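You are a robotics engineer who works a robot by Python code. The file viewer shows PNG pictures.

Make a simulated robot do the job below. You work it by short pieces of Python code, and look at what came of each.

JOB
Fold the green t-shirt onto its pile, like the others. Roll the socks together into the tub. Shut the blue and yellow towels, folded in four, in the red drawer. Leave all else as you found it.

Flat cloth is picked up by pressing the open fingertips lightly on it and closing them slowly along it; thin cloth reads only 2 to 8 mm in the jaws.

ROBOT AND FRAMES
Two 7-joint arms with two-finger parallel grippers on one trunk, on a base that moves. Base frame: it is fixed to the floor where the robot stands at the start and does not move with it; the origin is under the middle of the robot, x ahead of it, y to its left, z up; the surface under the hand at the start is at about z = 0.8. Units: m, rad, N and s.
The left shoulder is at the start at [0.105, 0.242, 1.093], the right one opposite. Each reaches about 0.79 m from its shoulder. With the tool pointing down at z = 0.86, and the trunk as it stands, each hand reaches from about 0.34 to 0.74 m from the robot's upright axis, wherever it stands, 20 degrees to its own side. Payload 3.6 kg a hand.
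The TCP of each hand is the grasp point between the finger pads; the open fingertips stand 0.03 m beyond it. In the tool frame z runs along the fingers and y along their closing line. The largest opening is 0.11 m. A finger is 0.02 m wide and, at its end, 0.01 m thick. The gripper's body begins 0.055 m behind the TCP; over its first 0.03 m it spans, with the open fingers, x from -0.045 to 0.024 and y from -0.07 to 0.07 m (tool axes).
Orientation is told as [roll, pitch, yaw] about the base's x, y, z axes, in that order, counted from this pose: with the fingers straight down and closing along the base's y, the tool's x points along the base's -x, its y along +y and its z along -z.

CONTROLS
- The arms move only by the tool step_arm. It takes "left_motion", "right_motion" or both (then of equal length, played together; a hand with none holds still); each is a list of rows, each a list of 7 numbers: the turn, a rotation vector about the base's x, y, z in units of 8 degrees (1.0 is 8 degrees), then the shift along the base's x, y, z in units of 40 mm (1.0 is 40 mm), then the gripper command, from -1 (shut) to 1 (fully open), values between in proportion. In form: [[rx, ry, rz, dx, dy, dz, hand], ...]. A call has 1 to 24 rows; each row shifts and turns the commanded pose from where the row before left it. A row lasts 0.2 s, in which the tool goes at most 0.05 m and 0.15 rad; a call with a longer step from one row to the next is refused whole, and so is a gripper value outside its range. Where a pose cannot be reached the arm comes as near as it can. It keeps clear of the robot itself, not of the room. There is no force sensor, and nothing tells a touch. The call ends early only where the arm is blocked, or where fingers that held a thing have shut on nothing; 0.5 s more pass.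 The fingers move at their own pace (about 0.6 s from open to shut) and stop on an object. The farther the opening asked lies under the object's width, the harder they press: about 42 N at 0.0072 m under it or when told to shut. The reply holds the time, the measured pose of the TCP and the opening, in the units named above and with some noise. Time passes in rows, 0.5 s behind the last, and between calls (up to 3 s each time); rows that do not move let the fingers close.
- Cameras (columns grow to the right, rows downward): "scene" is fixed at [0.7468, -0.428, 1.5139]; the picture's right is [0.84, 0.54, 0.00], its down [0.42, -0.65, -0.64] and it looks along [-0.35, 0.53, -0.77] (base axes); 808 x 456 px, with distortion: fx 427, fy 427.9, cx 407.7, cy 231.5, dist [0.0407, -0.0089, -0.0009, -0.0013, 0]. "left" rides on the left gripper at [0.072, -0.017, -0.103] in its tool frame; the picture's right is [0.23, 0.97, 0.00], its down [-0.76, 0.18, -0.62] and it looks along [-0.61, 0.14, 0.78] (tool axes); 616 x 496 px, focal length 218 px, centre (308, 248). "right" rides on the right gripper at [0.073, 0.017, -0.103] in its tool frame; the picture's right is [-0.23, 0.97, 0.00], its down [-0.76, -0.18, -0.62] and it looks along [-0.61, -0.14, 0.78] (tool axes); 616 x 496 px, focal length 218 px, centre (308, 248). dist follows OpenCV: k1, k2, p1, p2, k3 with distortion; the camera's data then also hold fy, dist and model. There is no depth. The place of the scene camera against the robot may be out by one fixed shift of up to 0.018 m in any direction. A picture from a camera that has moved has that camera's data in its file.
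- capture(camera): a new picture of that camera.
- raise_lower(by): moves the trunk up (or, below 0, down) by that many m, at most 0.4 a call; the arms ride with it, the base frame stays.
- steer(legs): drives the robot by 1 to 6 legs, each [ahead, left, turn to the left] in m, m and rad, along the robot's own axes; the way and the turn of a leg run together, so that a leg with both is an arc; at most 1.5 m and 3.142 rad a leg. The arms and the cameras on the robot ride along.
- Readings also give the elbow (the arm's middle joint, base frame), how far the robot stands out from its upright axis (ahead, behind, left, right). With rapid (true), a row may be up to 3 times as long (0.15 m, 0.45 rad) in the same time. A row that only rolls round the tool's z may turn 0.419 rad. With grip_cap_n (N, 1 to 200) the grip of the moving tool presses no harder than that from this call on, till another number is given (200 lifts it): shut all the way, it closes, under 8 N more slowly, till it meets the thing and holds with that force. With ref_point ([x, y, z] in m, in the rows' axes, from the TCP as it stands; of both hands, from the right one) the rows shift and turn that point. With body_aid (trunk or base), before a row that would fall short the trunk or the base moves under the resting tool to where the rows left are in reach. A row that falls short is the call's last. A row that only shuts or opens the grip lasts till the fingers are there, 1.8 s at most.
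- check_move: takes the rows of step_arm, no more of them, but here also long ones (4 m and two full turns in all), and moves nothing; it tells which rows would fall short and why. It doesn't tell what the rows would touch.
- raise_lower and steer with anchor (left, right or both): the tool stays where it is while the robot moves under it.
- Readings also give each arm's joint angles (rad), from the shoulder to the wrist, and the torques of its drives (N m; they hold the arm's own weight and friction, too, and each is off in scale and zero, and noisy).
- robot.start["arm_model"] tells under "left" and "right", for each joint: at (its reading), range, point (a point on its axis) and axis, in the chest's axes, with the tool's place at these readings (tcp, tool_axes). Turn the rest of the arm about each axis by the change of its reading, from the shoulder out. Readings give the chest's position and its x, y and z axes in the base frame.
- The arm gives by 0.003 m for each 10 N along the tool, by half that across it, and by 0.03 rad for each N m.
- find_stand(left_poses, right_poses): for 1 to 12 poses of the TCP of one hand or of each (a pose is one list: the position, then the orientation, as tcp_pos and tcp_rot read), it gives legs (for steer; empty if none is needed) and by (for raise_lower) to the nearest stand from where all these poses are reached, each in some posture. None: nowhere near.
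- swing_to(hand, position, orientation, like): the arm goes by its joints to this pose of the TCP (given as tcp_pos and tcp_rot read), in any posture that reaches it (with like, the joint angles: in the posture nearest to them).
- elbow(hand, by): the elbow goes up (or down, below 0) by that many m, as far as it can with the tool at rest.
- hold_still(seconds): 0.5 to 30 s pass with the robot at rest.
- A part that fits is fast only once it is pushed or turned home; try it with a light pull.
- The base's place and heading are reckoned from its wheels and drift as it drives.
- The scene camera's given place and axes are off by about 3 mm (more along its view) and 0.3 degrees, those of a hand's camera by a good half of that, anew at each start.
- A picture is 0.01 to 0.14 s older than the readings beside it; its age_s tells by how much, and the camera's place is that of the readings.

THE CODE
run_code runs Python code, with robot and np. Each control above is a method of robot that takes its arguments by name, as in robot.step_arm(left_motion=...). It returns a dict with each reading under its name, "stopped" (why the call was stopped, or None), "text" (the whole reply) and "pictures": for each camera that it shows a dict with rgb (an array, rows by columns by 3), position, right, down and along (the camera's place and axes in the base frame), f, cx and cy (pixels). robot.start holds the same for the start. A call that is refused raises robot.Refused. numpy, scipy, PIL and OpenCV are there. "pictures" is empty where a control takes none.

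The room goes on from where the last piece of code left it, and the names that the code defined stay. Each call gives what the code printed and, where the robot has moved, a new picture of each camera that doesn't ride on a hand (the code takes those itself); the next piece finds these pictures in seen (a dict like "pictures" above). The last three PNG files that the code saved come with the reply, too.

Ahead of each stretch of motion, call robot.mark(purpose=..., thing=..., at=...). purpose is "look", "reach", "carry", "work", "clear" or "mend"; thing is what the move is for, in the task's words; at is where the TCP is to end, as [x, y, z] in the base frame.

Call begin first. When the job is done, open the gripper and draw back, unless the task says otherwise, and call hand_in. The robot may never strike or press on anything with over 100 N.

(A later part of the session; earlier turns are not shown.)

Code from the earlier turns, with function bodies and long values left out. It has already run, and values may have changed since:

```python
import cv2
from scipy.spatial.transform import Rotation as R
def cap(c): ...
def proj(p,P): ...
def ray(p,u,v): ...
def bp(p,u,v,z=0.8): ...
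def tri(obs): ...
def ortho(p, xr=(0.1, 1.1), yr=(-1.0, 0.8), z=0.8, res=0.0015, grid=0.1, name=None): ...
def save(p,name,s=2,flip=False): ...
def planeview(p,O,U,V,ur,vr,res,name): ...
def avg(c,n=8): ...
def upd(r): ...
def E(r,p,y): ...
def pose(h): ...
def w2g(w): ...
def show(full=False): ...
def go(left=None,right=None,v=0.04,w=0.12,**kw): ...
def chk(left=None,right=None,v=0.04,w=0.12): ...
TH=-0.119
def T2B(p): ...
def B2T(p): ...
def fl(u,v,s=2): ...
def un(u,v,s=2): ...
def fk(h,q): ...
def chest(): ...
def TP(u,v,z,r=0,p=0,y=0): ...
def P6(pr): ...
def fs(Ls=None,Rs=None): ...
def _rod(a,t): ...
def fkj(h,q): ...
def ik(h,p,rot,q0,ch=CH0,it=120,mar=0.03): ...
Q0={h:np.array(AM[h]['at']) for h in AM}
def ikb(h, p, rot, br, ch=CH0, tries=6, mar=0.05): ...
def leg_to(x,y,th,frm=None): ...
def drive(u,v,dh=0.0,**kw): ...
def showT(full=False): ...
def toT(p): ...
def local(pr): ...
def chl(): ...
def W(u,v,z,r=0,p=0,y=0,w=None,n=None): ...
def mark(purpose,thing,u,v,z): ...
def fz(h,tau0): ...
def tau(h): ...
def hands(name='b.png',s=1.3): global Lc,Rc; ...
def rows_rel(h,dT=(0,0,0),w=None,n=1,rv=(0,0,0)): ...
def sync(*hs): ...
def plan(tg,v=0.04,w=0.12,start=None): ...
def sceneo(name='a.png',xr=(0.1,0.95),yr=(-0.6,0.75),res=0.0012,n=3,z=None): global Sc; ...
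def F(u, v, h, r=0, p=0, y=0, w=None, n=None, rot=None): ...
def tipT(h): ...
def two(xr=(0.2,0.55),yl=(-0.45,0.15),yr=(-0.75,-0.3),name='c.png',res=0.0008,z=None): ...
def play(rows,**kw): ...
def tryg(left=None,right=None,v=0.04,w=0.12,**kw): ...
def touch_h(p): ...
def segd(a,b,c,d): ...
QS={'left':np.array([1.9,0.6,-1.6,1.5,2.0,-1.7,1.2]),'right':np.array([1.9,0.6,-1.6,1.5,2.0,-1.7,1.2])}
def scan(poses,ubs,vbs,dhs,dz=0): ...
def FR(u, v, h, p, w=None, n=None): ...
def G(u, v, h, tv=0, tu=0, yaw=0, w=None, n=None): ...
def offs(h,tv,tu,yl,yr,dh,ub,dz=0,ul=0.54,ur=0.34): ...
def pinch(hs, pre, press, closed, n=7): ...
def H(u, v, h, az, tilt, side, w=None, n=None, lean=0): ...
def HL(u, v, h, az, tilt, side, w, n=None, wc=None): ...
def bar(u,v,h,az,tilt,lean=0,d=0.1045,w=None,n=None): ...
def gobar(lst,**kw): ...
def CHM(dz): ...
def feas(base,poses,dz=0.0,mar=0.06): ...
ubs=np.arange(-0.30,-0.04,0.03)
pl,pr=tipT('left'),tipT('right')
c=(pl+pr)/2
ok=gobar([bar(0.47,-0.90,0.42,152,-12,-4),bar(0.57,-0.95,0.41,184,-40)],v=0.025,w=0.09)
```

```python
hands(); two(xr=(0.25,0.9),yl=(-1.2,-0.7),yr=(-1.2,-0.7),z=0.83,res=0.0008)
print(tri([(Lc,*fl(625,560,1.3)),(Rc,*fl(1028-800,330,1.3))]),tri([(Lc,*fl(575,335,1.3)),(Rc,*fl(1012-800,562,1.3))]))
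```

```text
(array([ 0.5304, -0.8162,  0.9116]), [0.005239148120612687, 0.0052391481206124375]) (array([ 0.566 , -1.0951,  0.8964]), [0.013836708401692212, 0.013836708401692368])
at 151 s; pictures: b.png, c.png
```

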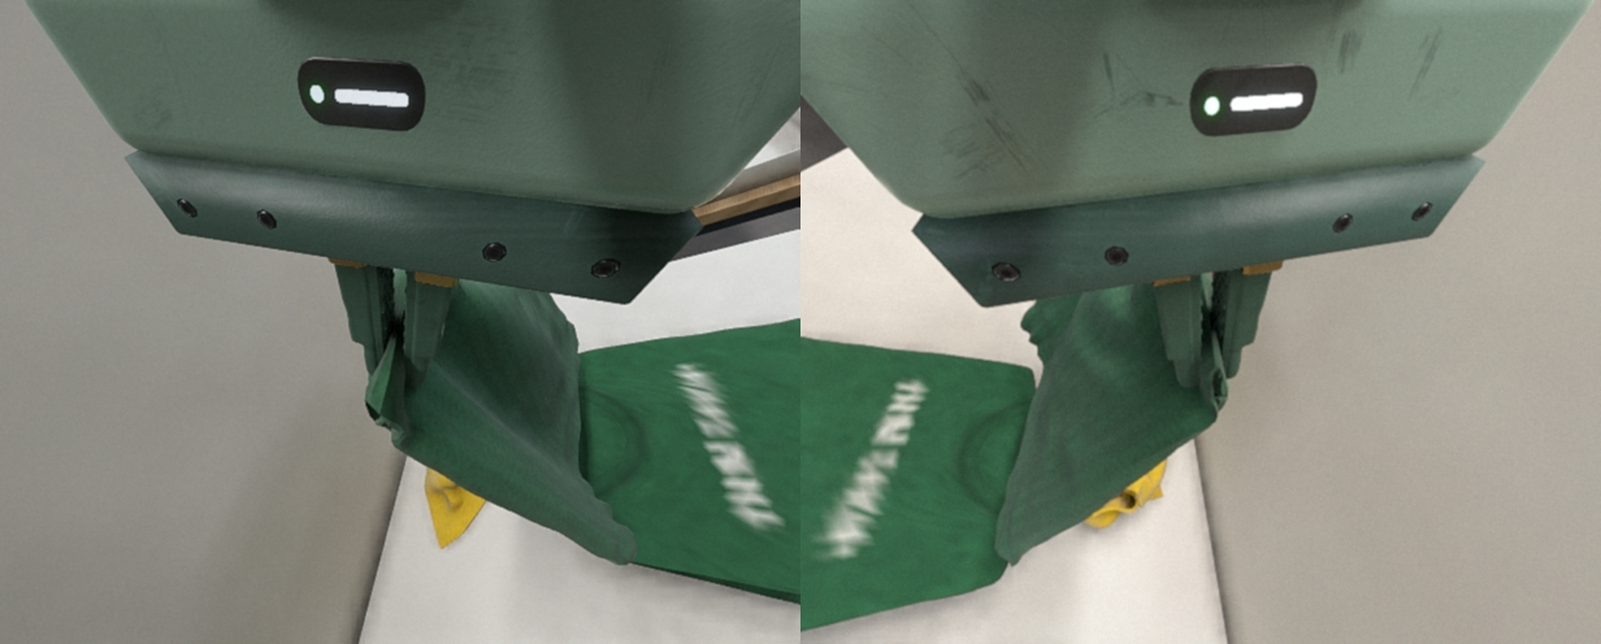

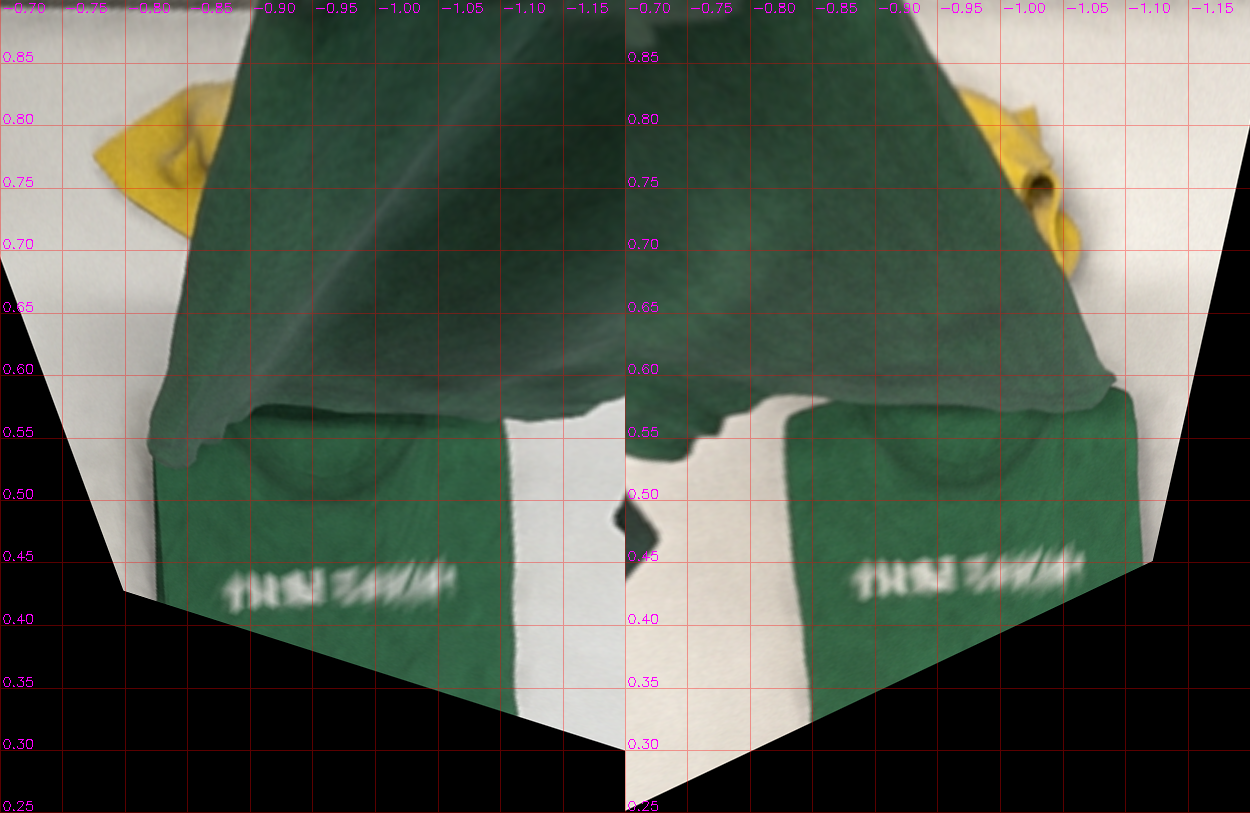

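```python
mark('carry','green t-shirt',0.47,-0.97,1.09)
ok=gobar([bar(0.615,-0.956,0.375,184,-45),bar(0.615,-0.956,0.345,184,-45),bar(0.575,-0.959,0.328,184,-45),bar(0.525,-0.963,0.295,184,-45),bar(0.48,-0.967,0.25,184,-45)],v=0.015)
showT(); hands(); two(xr=(0.25,0.75),yl=(-1.2,-0.7),yr=(-1.2,-0.7),z=0.835,res=0.0008)
```

```text
left T [ 0.4512 -0.8651  1.075 ] [ 44.7   0.  -85.8] w 0.0077 elb [ 0.18 -0.62  1.27]
right T [ 0.4662 -1.0726  1.075 ] [-45.1   0.   94.1] w 0.0077 elb [ 0.22 -1.35  1.25]
t 154.9 baseT [-0.1256 -1.0002] 4.35 chestT [-0.1013 -0.9973  1.2983] stopped None
at 156 s; pictures: scene, b.png, c.png
```

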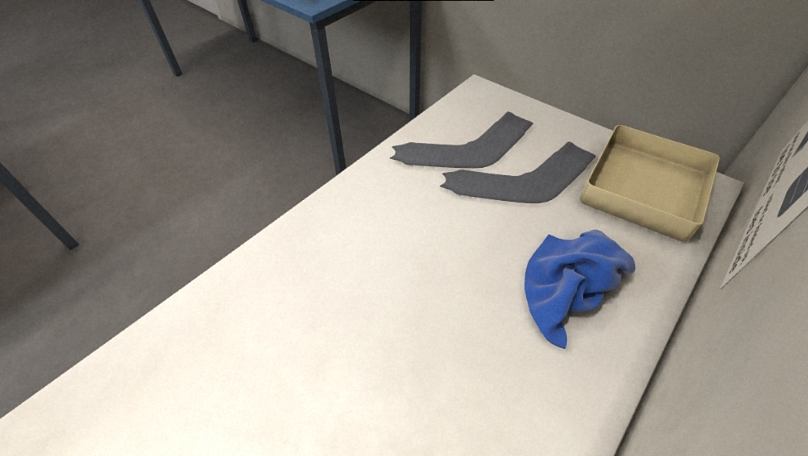

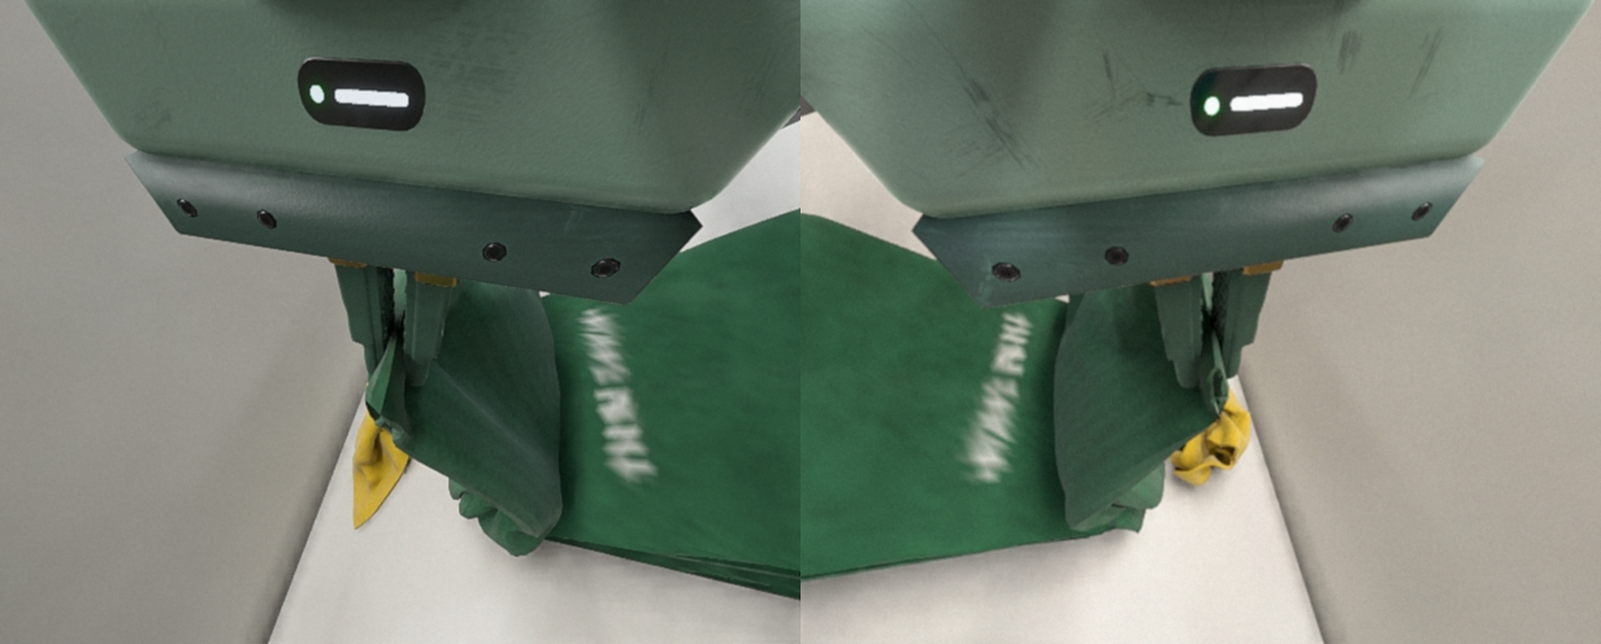

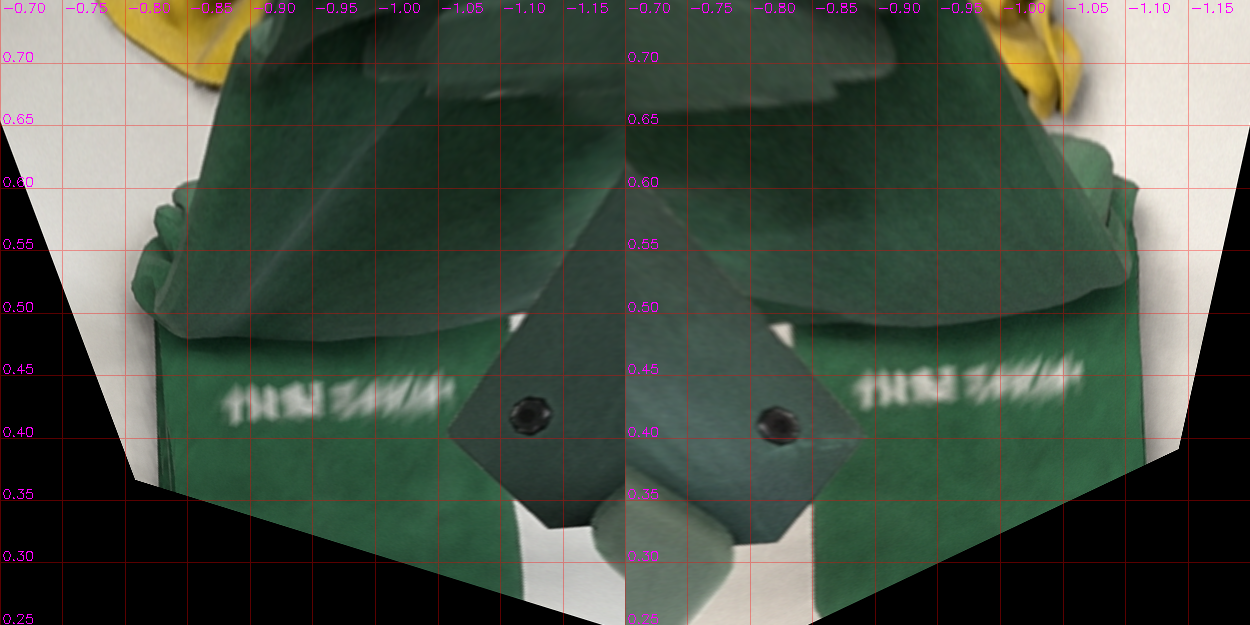

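```python
ok=gobar([bar(0.36,-0.976,0.14,184,-47)],v=0.02)
showT(); hands(s=1.5); two(xr=(0.25,0.75),yl=(-1.2,-0.7),yr=(-1.2,-0.7),z=0.85,res=0.0008)
```

```text
left T [ 0.3311 -0.8744  0.9642] [ 46.9   0.  -85.8] w 0.0077 elb [ 0.16 -0.61  1.2 ]
right T [ 0.3458 -1.0818  0.9653] [-46.7  -0.1  94.1] w 0.0077 elb [ 0.19 -1.37  1.18]
t 158.2 baseT [-0.1256 -1.0002] 4.35 chestT [-0.1011 -0.9974  1.2975] stopped None
at 158 s; pictures: scene, b.png, c.png
```

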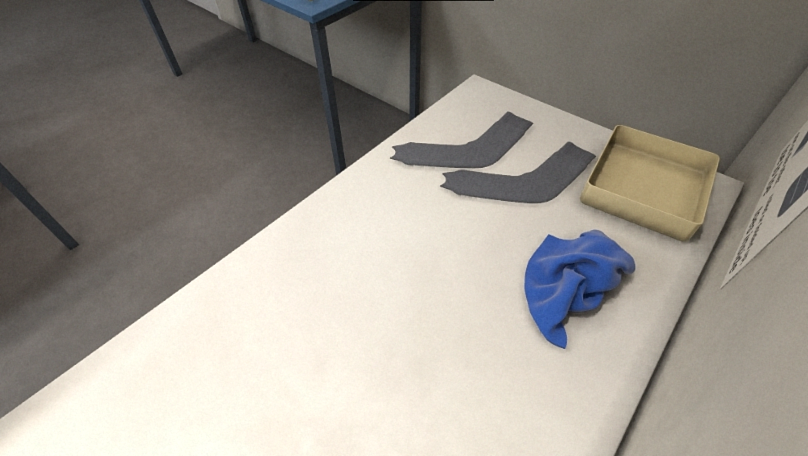

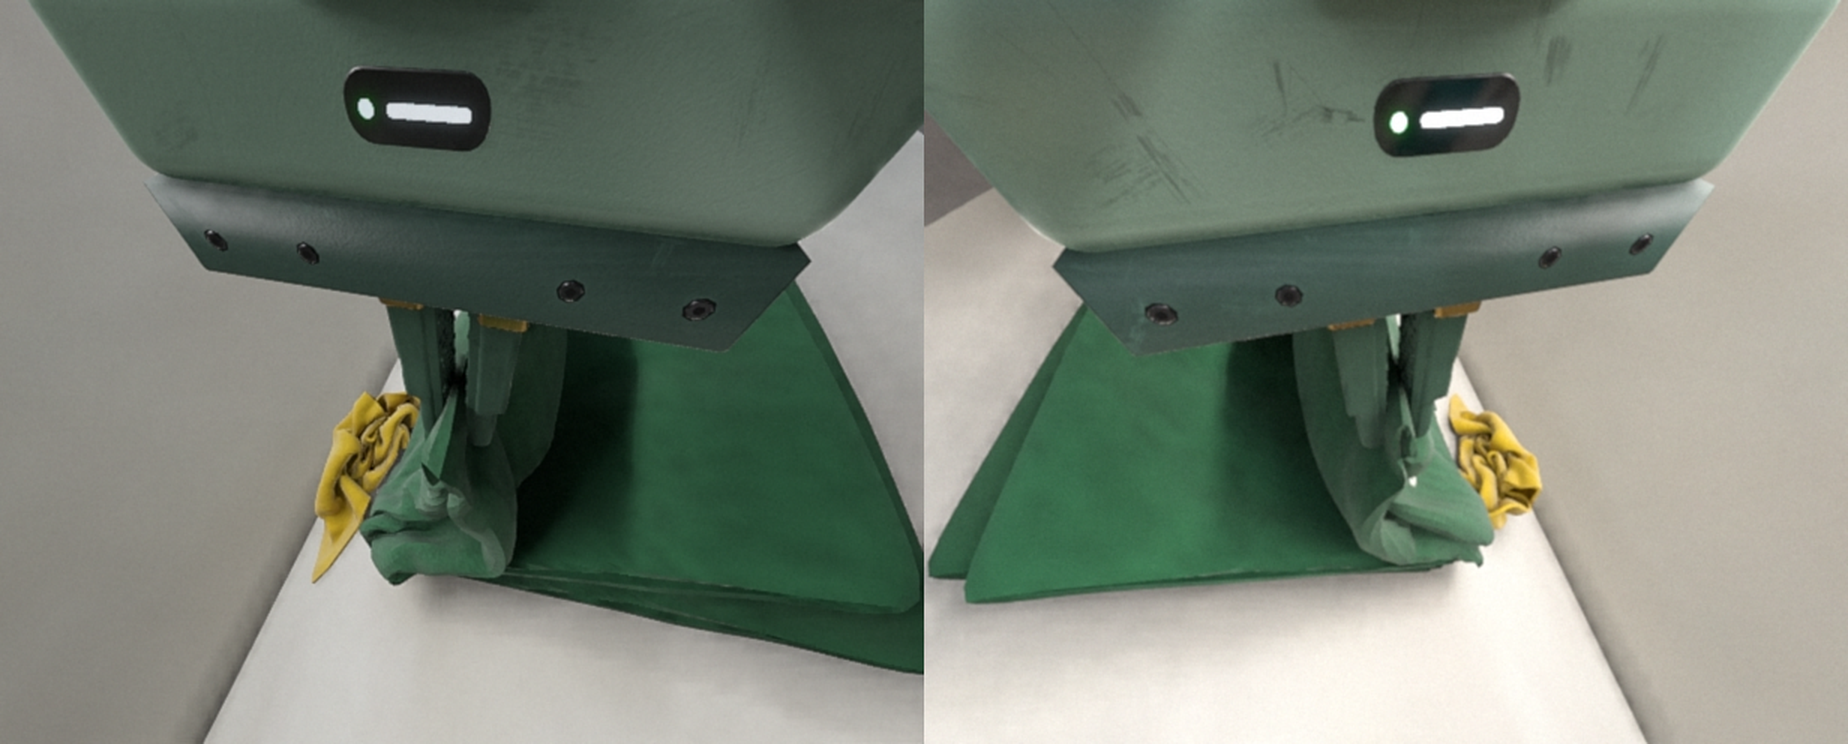

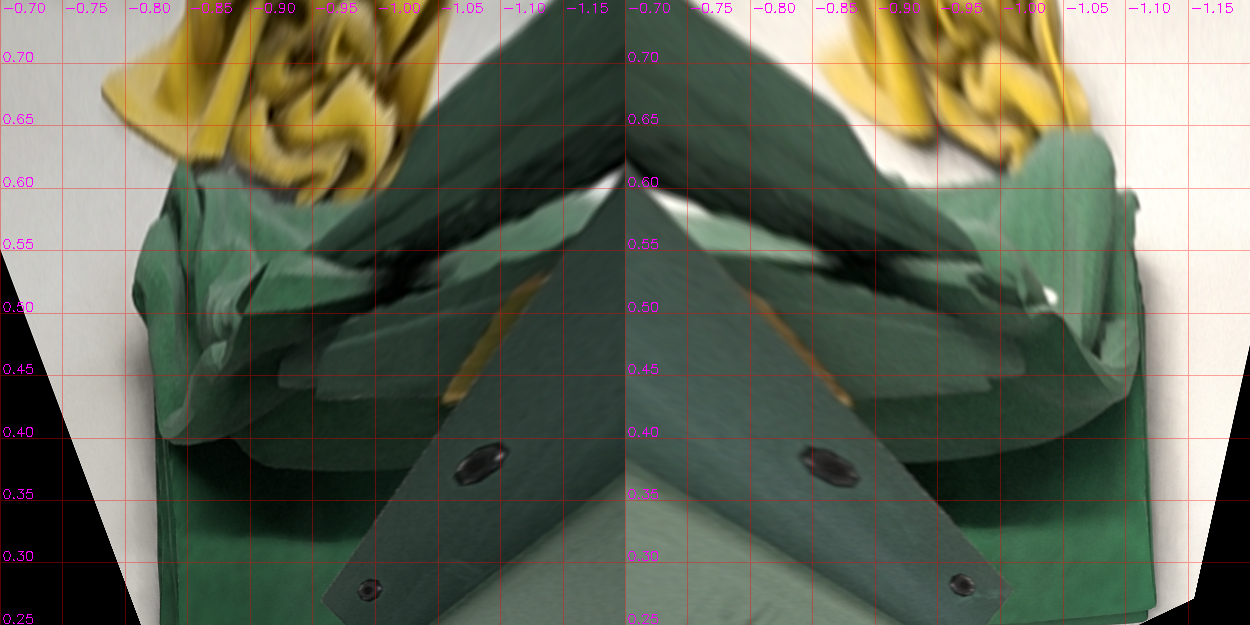

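```python
mark('carry','green t-shirt',0.25,-0.985,0.875)
ok=gobar([bar(0.272,-0.983,0.055,184,-52)],v=0.015)
showT(True); hands(s=1.5)
```

```text
left T [ 0.2414 -0.8815  0.8782] [ 51.7   0.1 -86. ] w 0.0077 elb [ 0.13 -0.63  1.12]
   q [1.026, 0.433, -2.054, 1.965, 0.459, -1.883, 1.044] tau [8.41, 1.01, 4.77, 4.27, -0.59, -0.39, -0.18]
right T [ 0.2559 -1.0886  0.8782] [-52.   -0.1  94. ] w 0.0077 elb [ 0.15 -1.36  1.11]
   q [0.922, 0.557, -1.939, 2.004, 0.325, -1.808, 0.906] tau [9.06, 1.27, 4.07, 3.87, -0.62, -0.42, -0.06]
t 160.5 baseT [-0.1256 -1.0002] 4.35 chestT [-0.1015 -0.9973  1.2982] stopped None
at 161 s; pictures: scene, b.png
```

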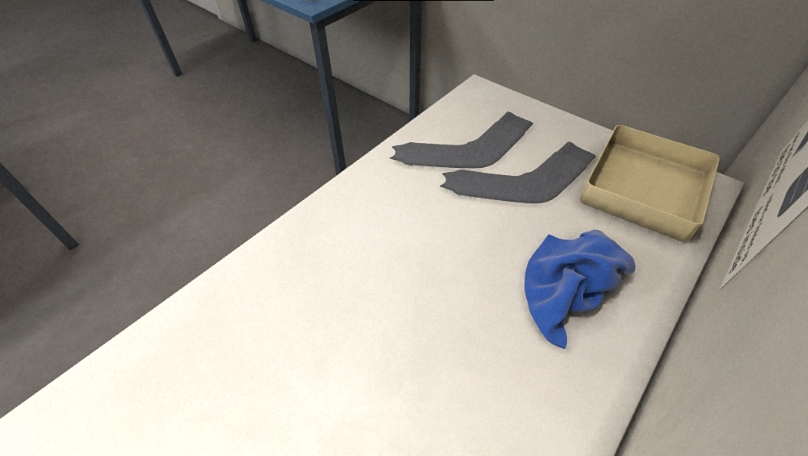

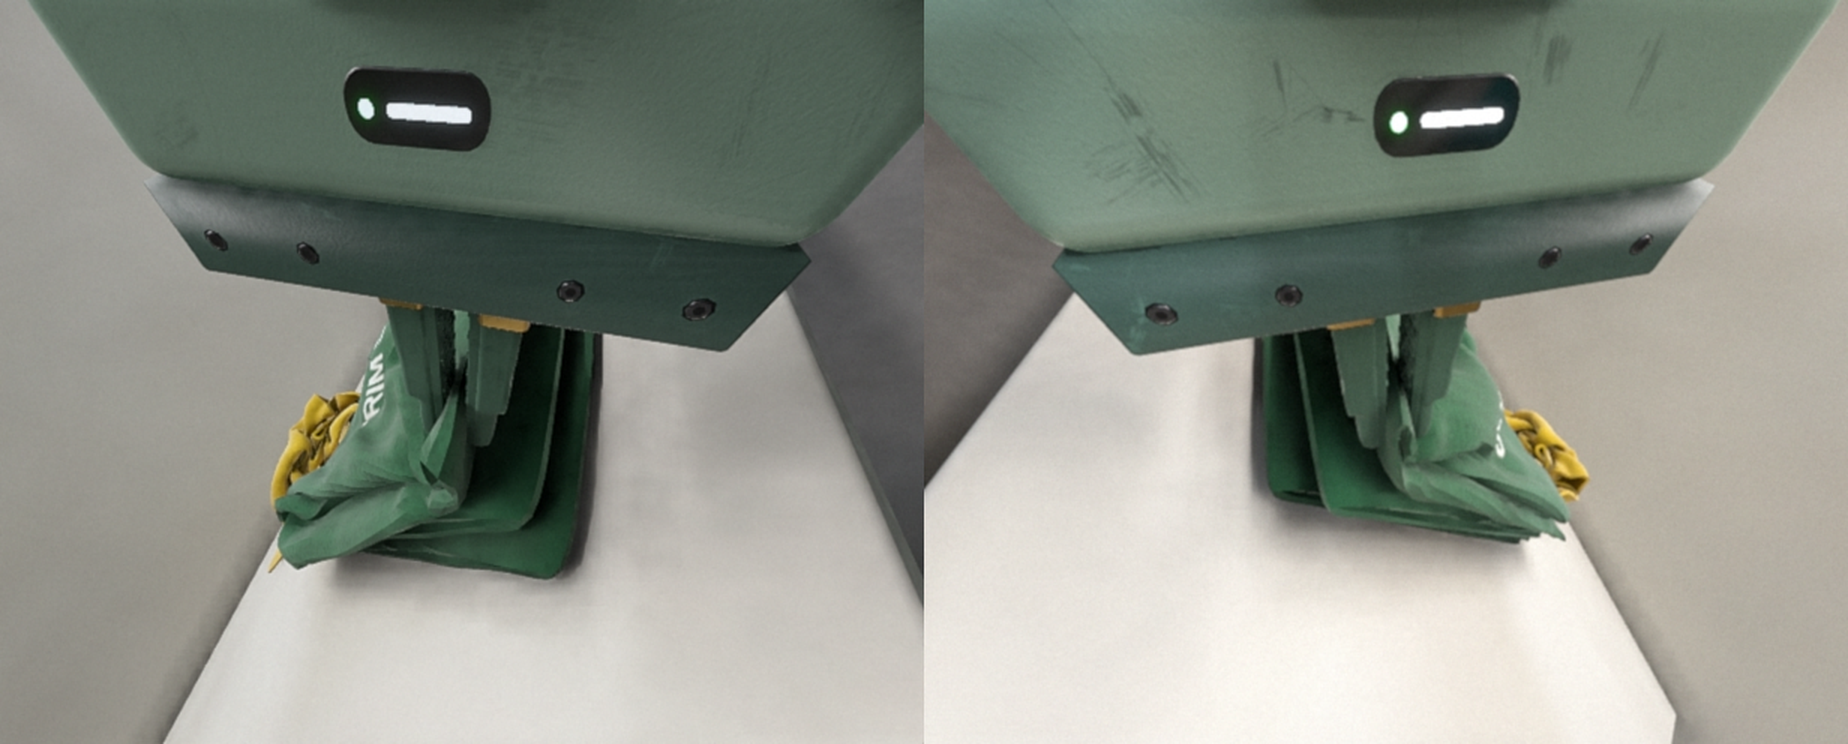

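```python
mark('clear','green t-shirt',0.25,-0.98,1.05)
ok=gobar([bar(0.268,-0.983,0.048,184,-55,n=2),bar(0.274,-0.9825,0.058,184,-55,w=0.035,n=3),bar(0.225,-0.986,0.075,184,-55,w=0.04,n=4)],v=0.015)
hands('a.png')
tryg(left=[G(0.27,-0.80,0.19,0,25,-45,w=0.05)],right=[G(0.29,-1.03,0.27,0,20,25,w=0.05)],w=0.145); showT()
hands(s=1.5); two(xr=(0.15,0.75),yl=(-1.2,-0.7),yr=(-1.2,-0.7),z=0.855,res=0.0008)
```

```text
NOT DONE 10 right hand would fall short: row 8, 9, 10 (row 8: the arm would meet the robot's body; short by 0.023 m and 0.14 rad; another posture of the arm reaches the last pose; with body_aid the robot looks for a place from which the rows are in reach)
left T [ 0.1925 -0.8841  0.8963] [ 54.9   0.3 -86.2] w 0.0409 elb [ 0.1  -0.63  1.09]
right T [ 0.2082 -1.0922  0.8967] [-54.8   0.   94.1] w 0.0391 elb [ 0.12 -1.37  1.09]
t 162.9 baseT [-0.1256 -1.0002] 4.35 chestT [-0.1014 -0.9973  1.298 ] stopped None
at 163 s; pictures: scene, a.png, b.png, c.png
```

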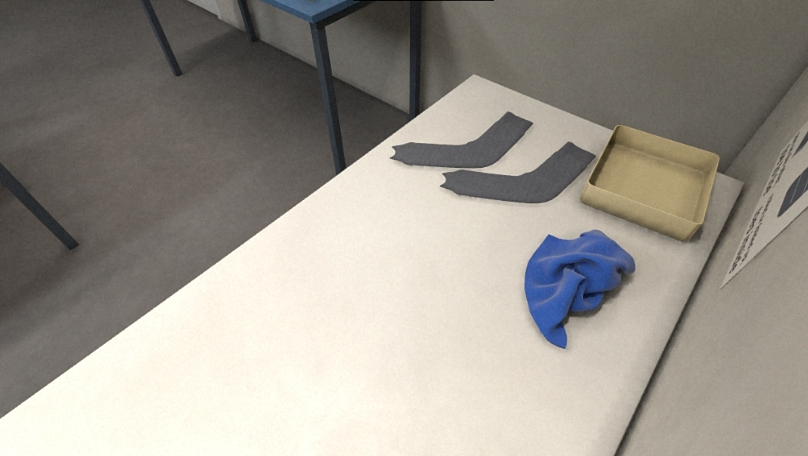

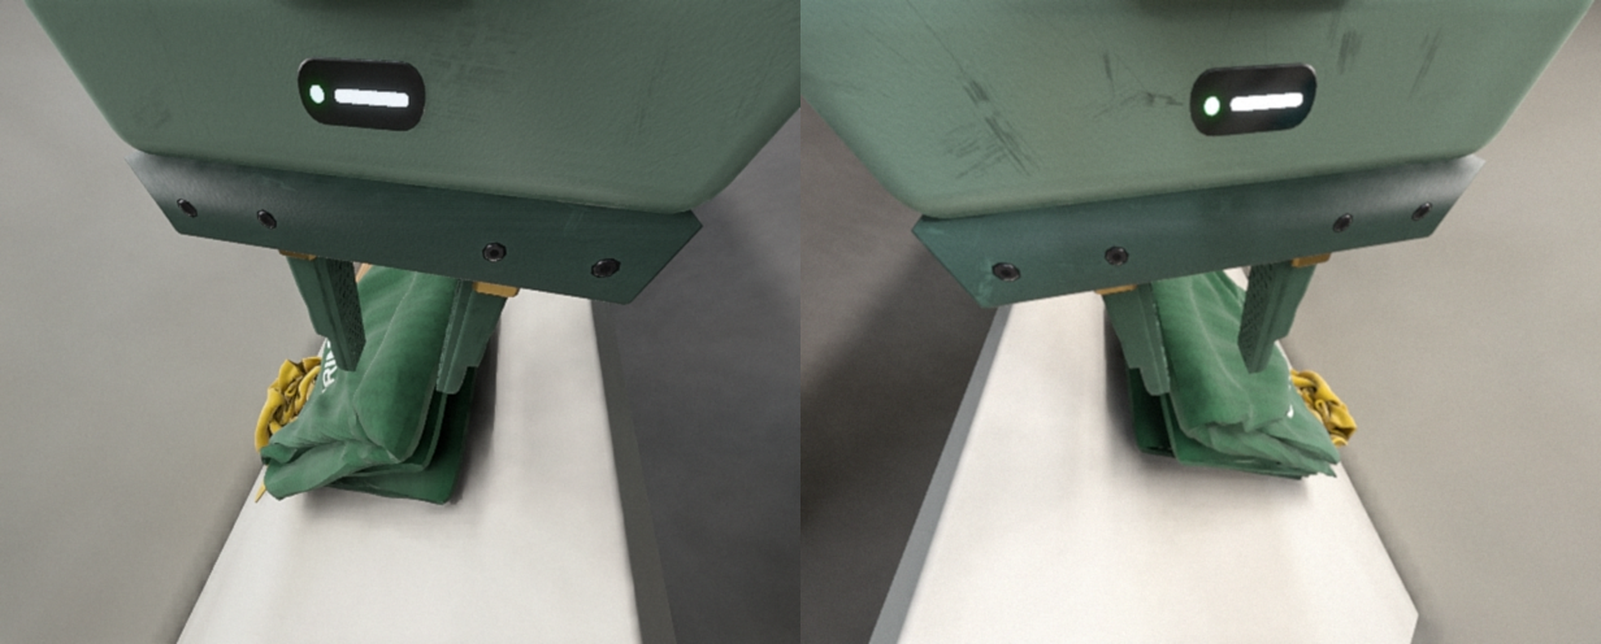

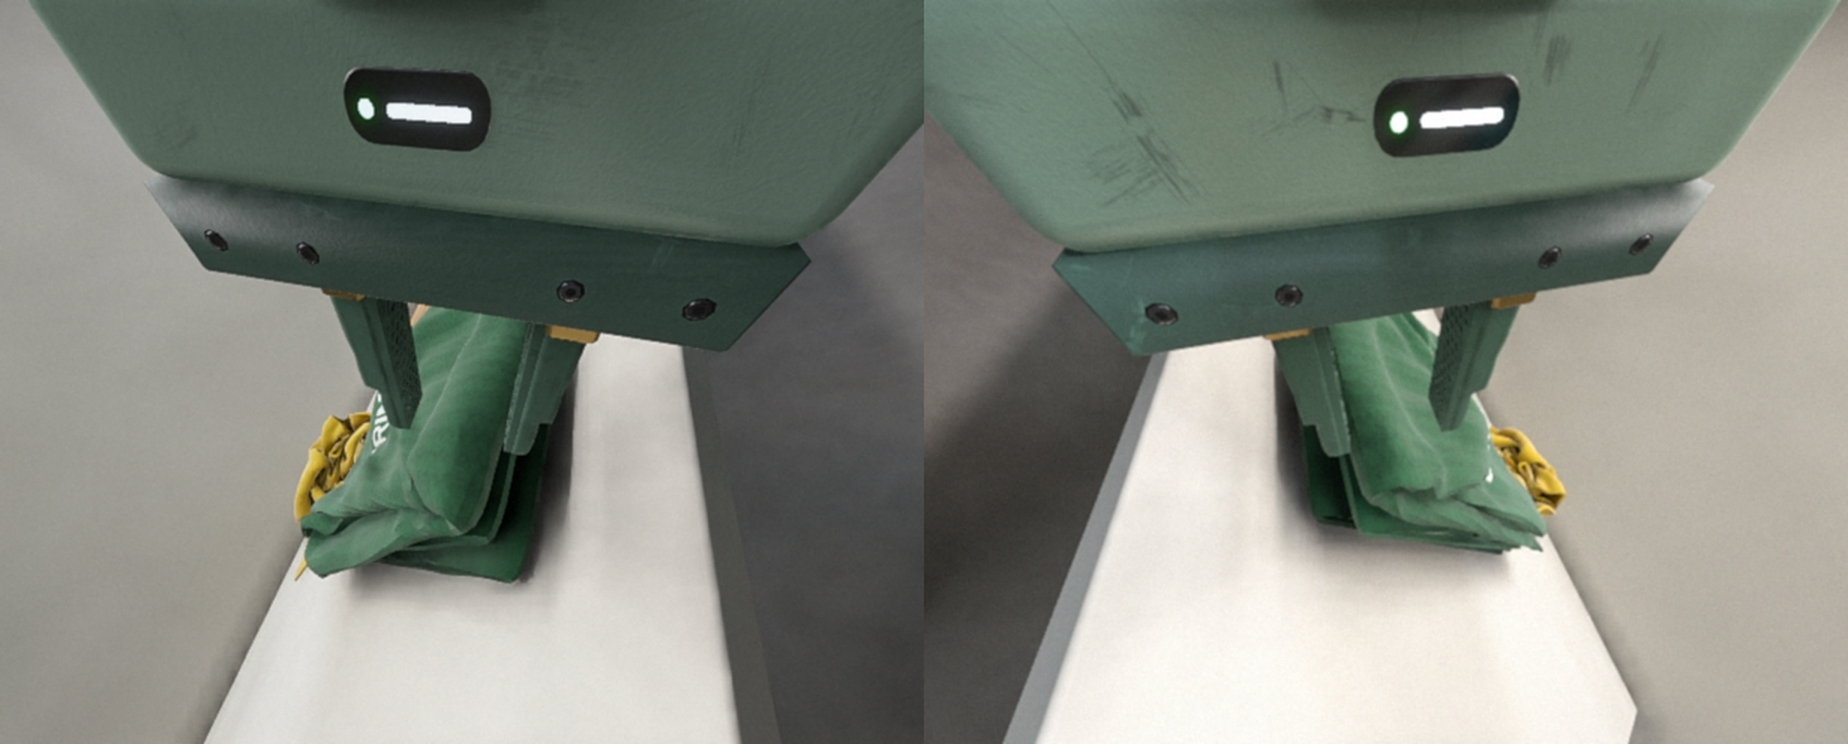

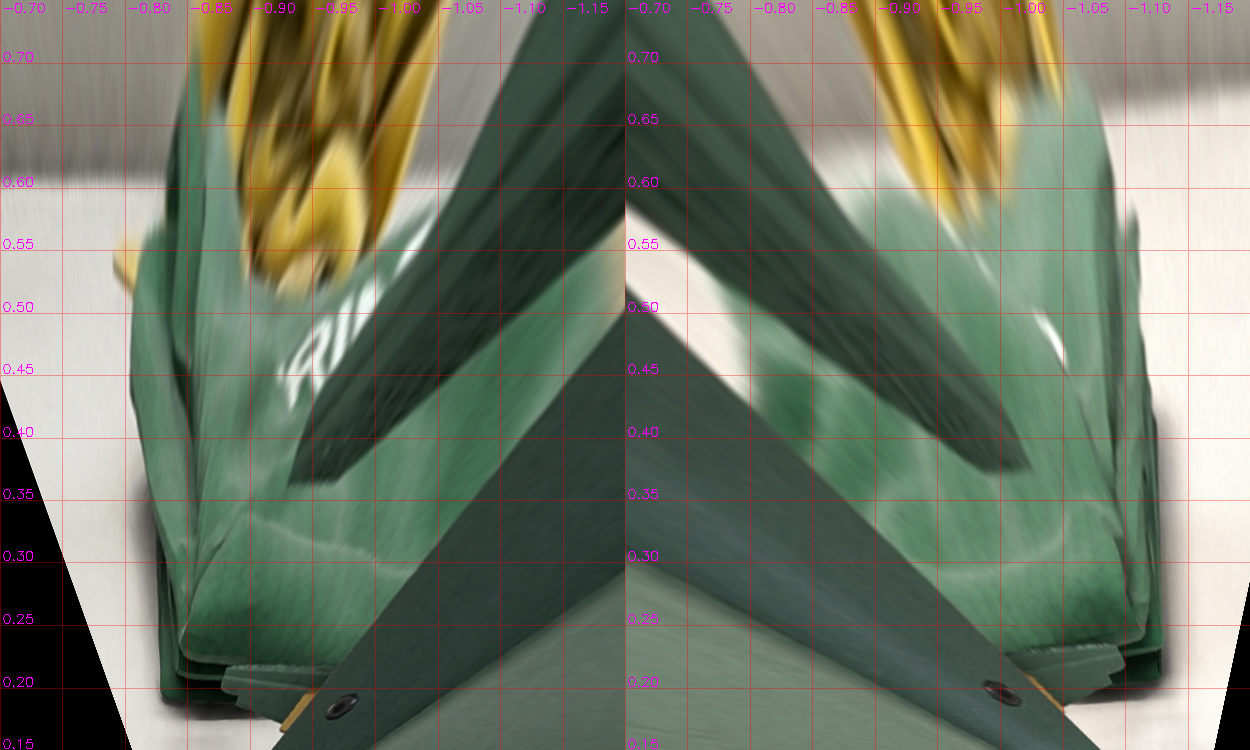

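```python
mark('clear','green t-shirt',0.38,-1.0,1.1)
tryg(left=[H(0.26,-0.86,0.15,4,35,1),G(0.36,-0.80,0.22,0,12,-25,w=0.05)],right=[H(0.27,-1.11,0.15,4,35,-1),G(0.38,-1.06,0.26,0,14,15,w=0.05)],w=0.145); showT()
hands(s=1.5); two(xr=(0.15,0.75),yl=(-1.2,-0.7),yr=(-1.2,-0.7),z=0.855,res=0.0008)
```

```text
left T [ 0.353  -0.8003  1.0535] [  4.9 -10.6 -25.3] w 0.0499 elb [ 0.14 -0.57  1.24]
right T [ 0.3727 -1.0593  1.0937] [ -3.7 -13.4  15.5] w 0.0512 elb [ 0.23 -1.33  1.24]
t 166.4 baseT [-0.1256 -1.0002] 4.35 chestT [-0.1014 -0.9971  1.2985] stopped None
at 166 s; pictures: scene, b.png, c.png
```

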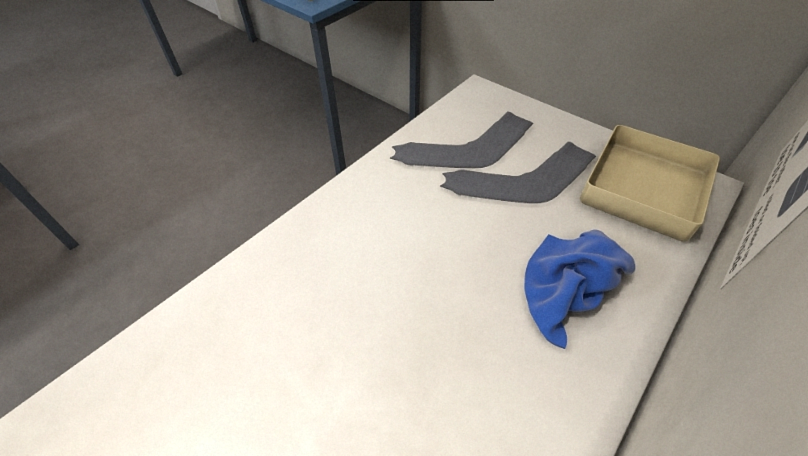

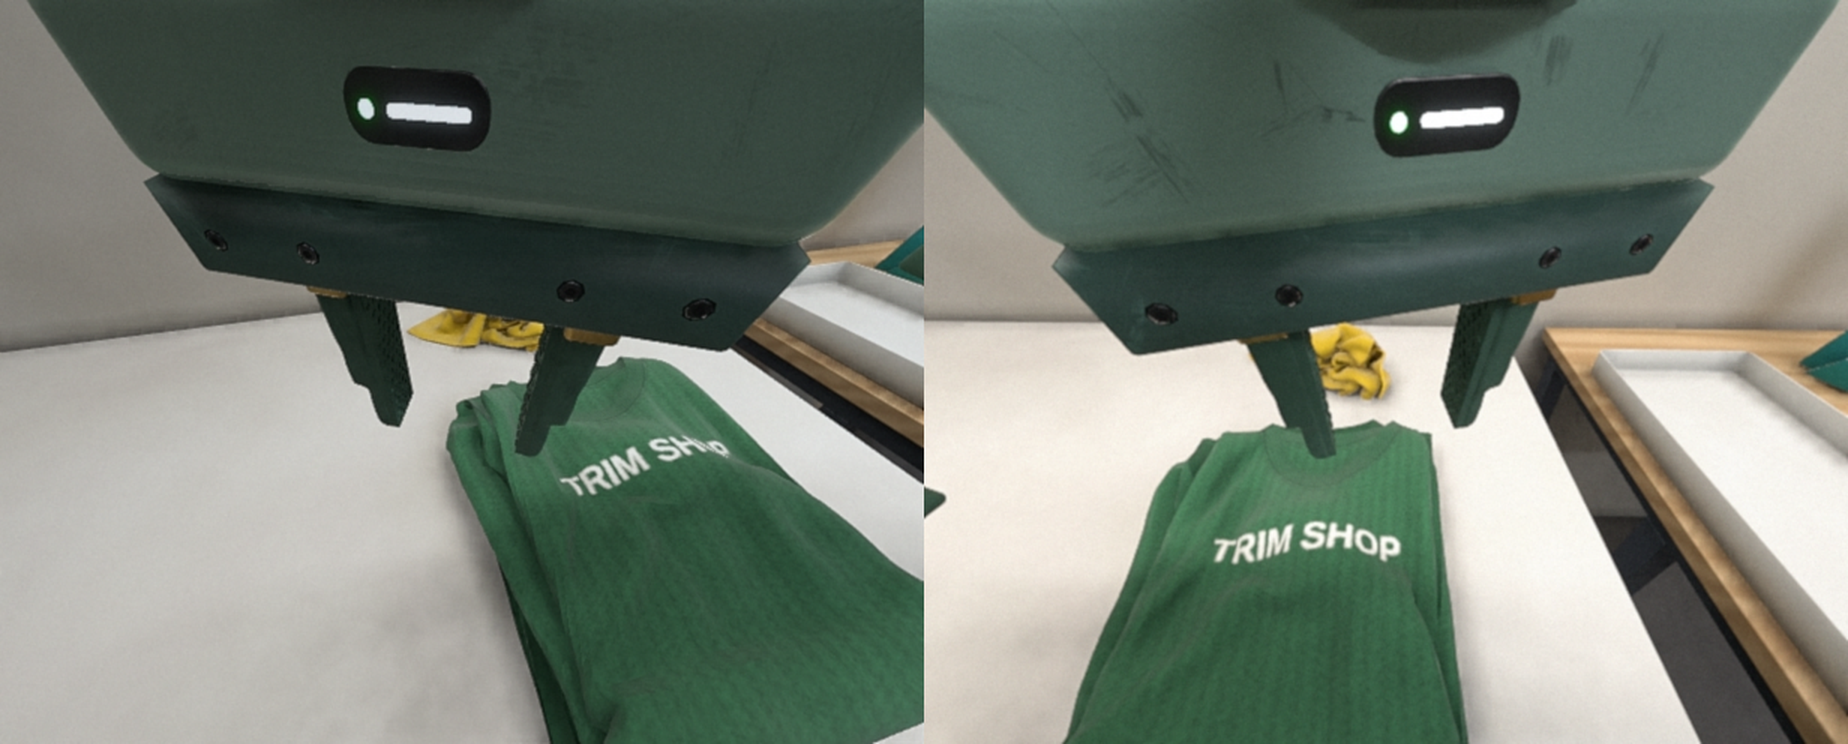

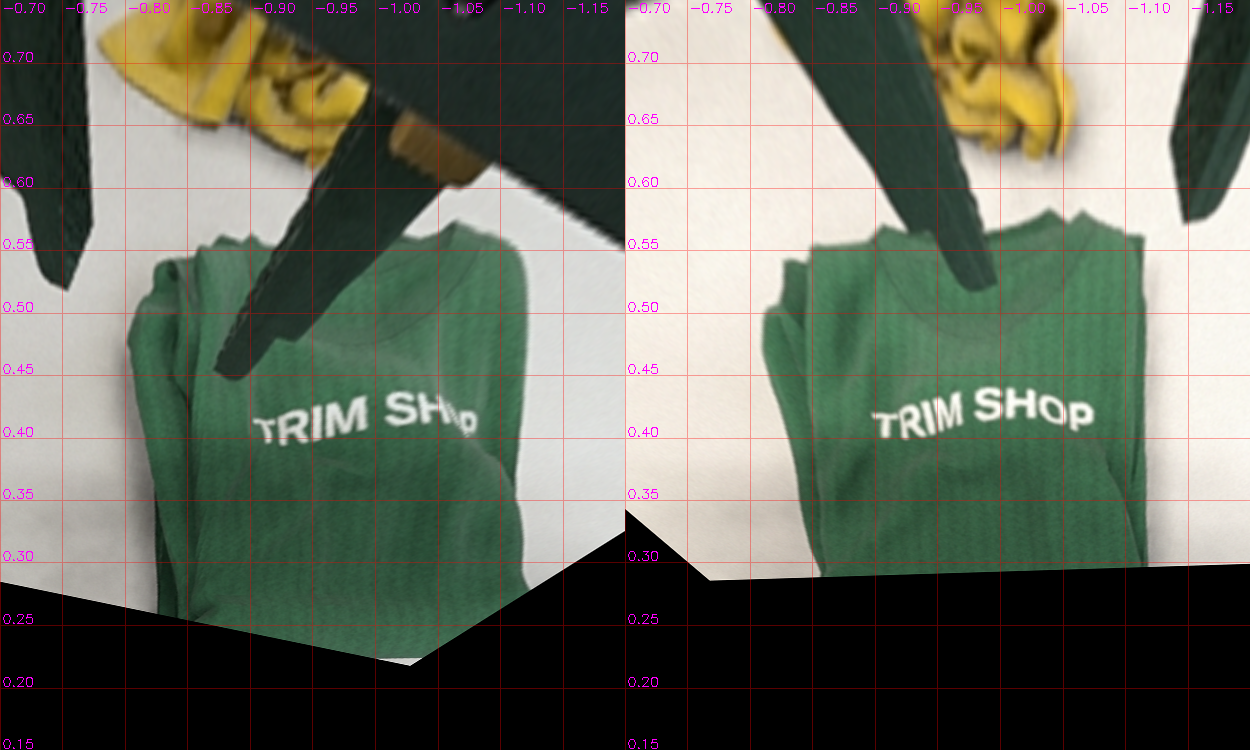

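```python
Lc,Rc=toT(avg('left',6)),toT(avg('right',6))
def stereo(A,B,xr,yr,zs,res=0.002,win=15):
    best=None; 
    cs=[]
    for z in zs:
        a=ortho(A,xr,yr,z,res,grid=0).astype(np.float32).mean(2); b=ortho(B,xr,yr,z,res,grid=0).astype(np.float32).mean(2)
        bl=lambda x:cv2.GaussianBlur(x,(0,0),win/3)
        a-=bl(a); b-=bl(b)
        cs.append(bl(a*b)/np.sqrt(bl(a*a)*bl(b*b)+1e-3))
    cs=np.array(cs); return np.array(zs)[cs.argmax(0)],cs.max(0)
for n,l,r in[('T',(568,481),(1220,543)),('S top',(668,440),(1312,524)),('P',(727,452),(1398,548)),('collar R',(620,358),(1367,421)),('left bulge',(447,450),(1152,495)),('hem corner',(457,404),(1200,439)),('shoulder L',(480,393),(1225,434))]:
    print(n,tri([(Lc,*fl(*l,1.5)),(Rc,*fl(r[0]-924,r[1],1.5))]))
save(Lc['rgb'][::-1,::-1][220:496,270:616],'a.png',4); save(Rc['rgb'][::-1,::-1][260:496,70:400],'b.png',4)
```

```text
T (array([ 0.4111, -0.9069,  0.8604]), [0.002330260991574658, 0.002330260991574539])
S top (array([ 0.4121, -0.9974,  0.8963]), [0.0038281432401855537, 0.0038281432401856843])
P (array([ 0.4083, -1.0727,  0.8621]), [0.005332155819675715, 0.005332155819675972])
collar R (array([ 0.5441, -1.0351,  0.8854]), [0.004691778462546566, 0.004691778462546757])
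left bulge (array([ 0.4714, -0.8027,  0.8497]), [0.0047779767267127566, 0.004777976726712777])
hem corner (array([ 0.5387, -0.8251,  0.8553]), [0.0013026624221486123, 0.001302662422148562])
shoulder L (array([ 0.5446, -0.8557,  0.8603]), [0.0005790193911111065, 0.0005790193911109779])
at 166 s; pictures: a.png, b.png
```

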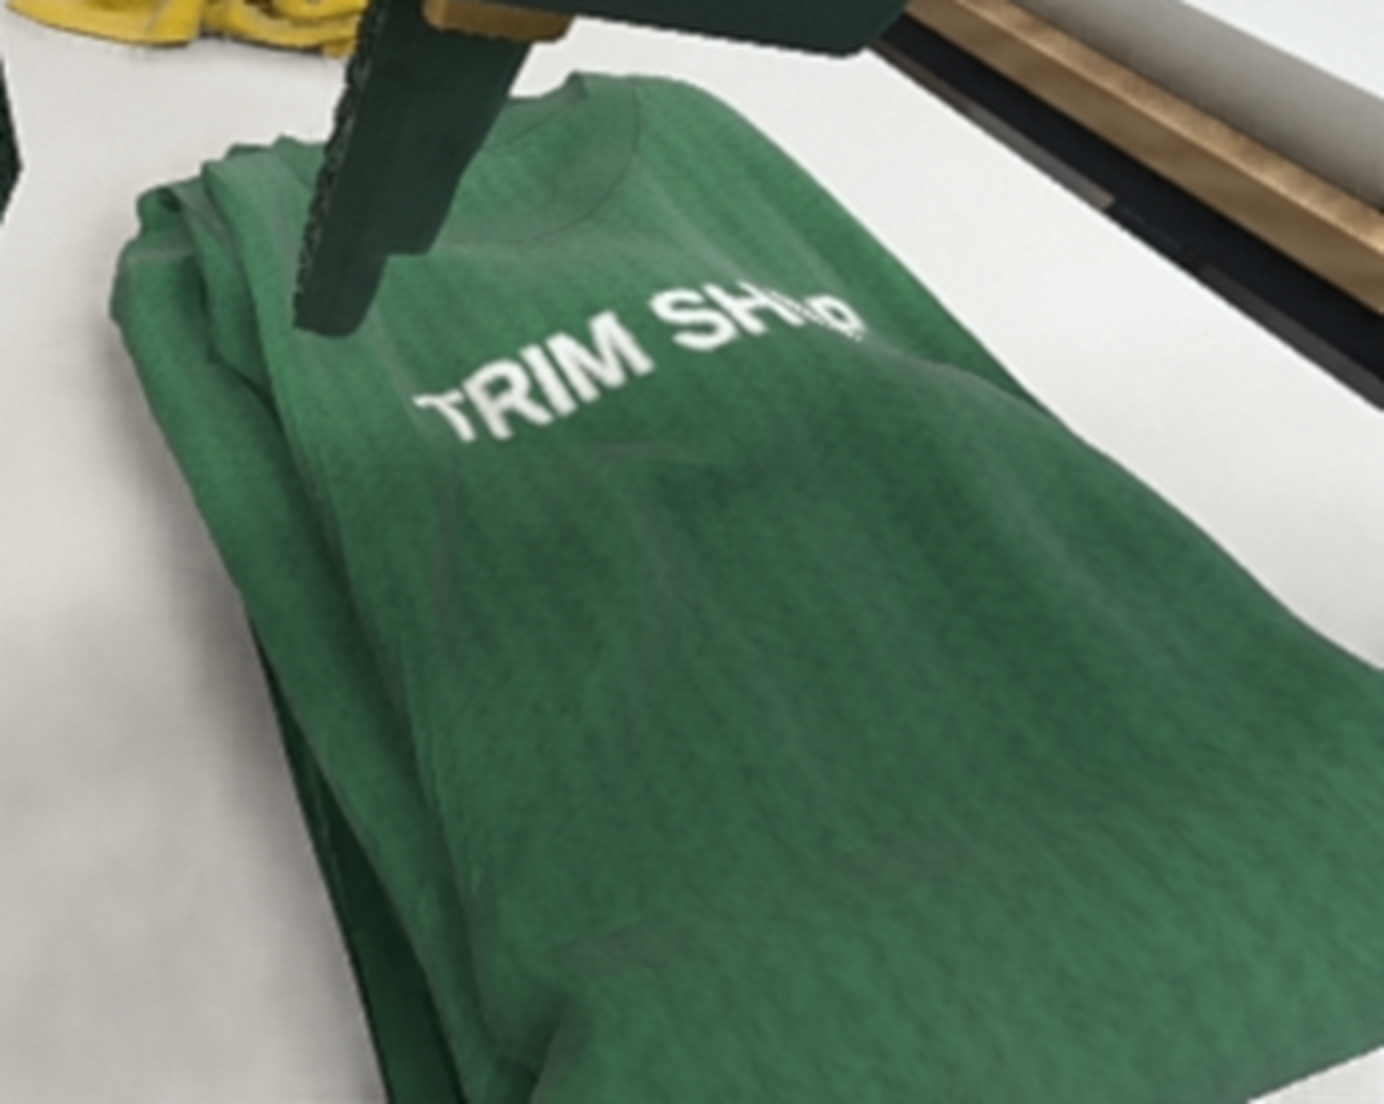

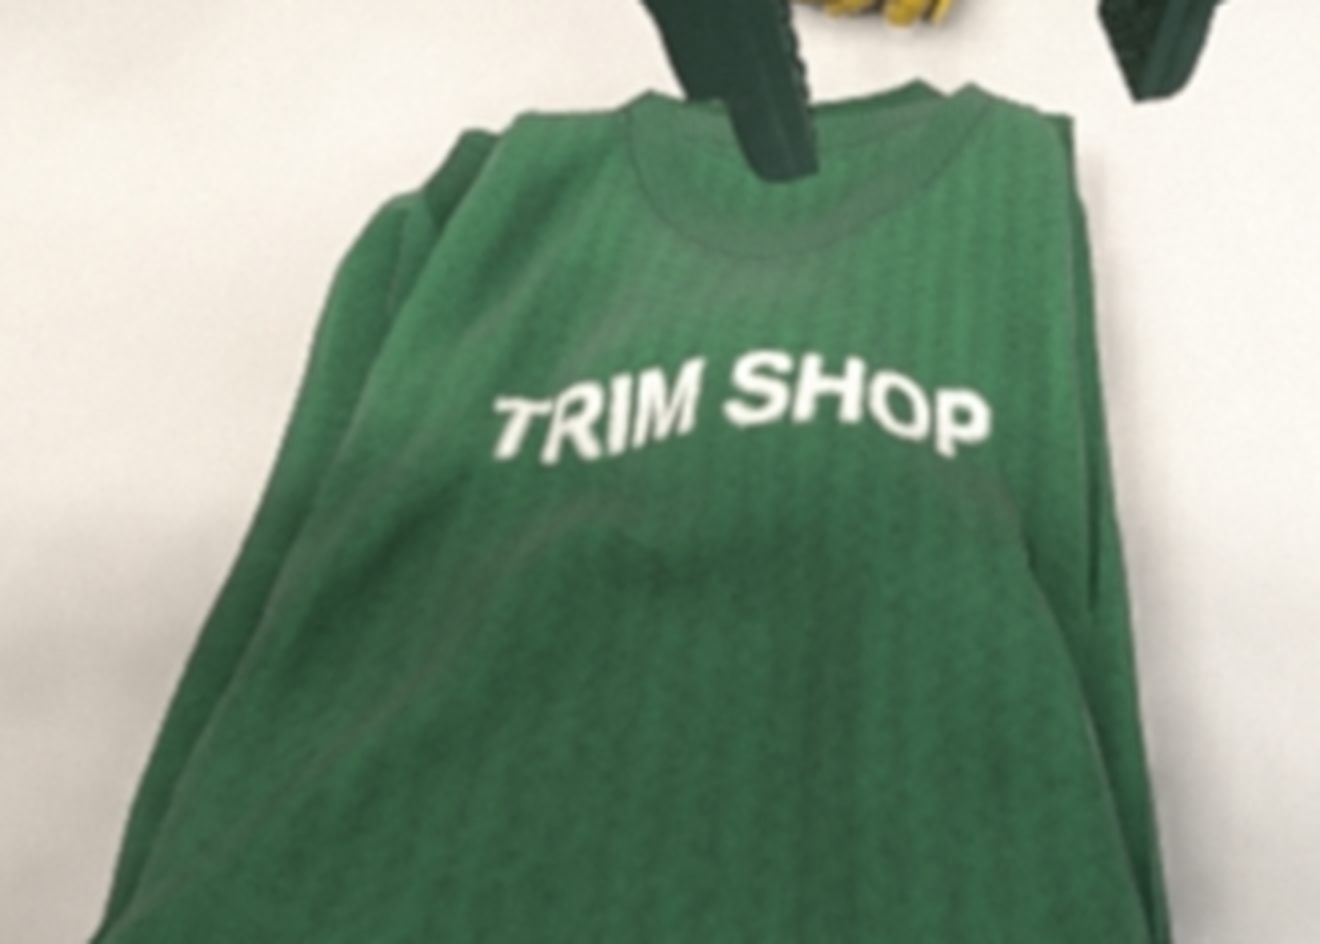

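```python
mark('work','green t-shirt',0.50,-0.99,0.93)
r=upd(robot.raise_lower(by=-0.2,anchor='both')); sync(); showT()
def PAD(u,v,h,az=4,w=0.0,n=None):
    a=np.radians(az); return H(u+0.115*np.cos(a),v+0.115*np.sin(a),h+0.064,az,88,-1,w,n)
chk(right=[H(0.48,-1.02,0.24,4,50,-1,0.02),PAD(0.41,-0.995,0.12),PAD(0.41,-0.995,0.05),PAD(0.51,-1.02,0.10),PAD(0.51,-1.02,0.05)]);
```

```text
left T [ 0.3529 -0.8003  1.0545] [  5.2 -10.8 -25.4] w 0.0499 elb [ 0.19 -0.55  1.16]
right T [ 0.3728 -1.0598  1.0945] [ -3.8 -13.8  15.5] w 0.0512 elb [ 0.28 -1.33  1.19]
t 169.9 baseT [-0.1257 -1.0002] 4.35 chestT [-0.0404 -0.9929  1.0996] stopped None
21 every row is in reach
at 170 s; pictures: scene
```

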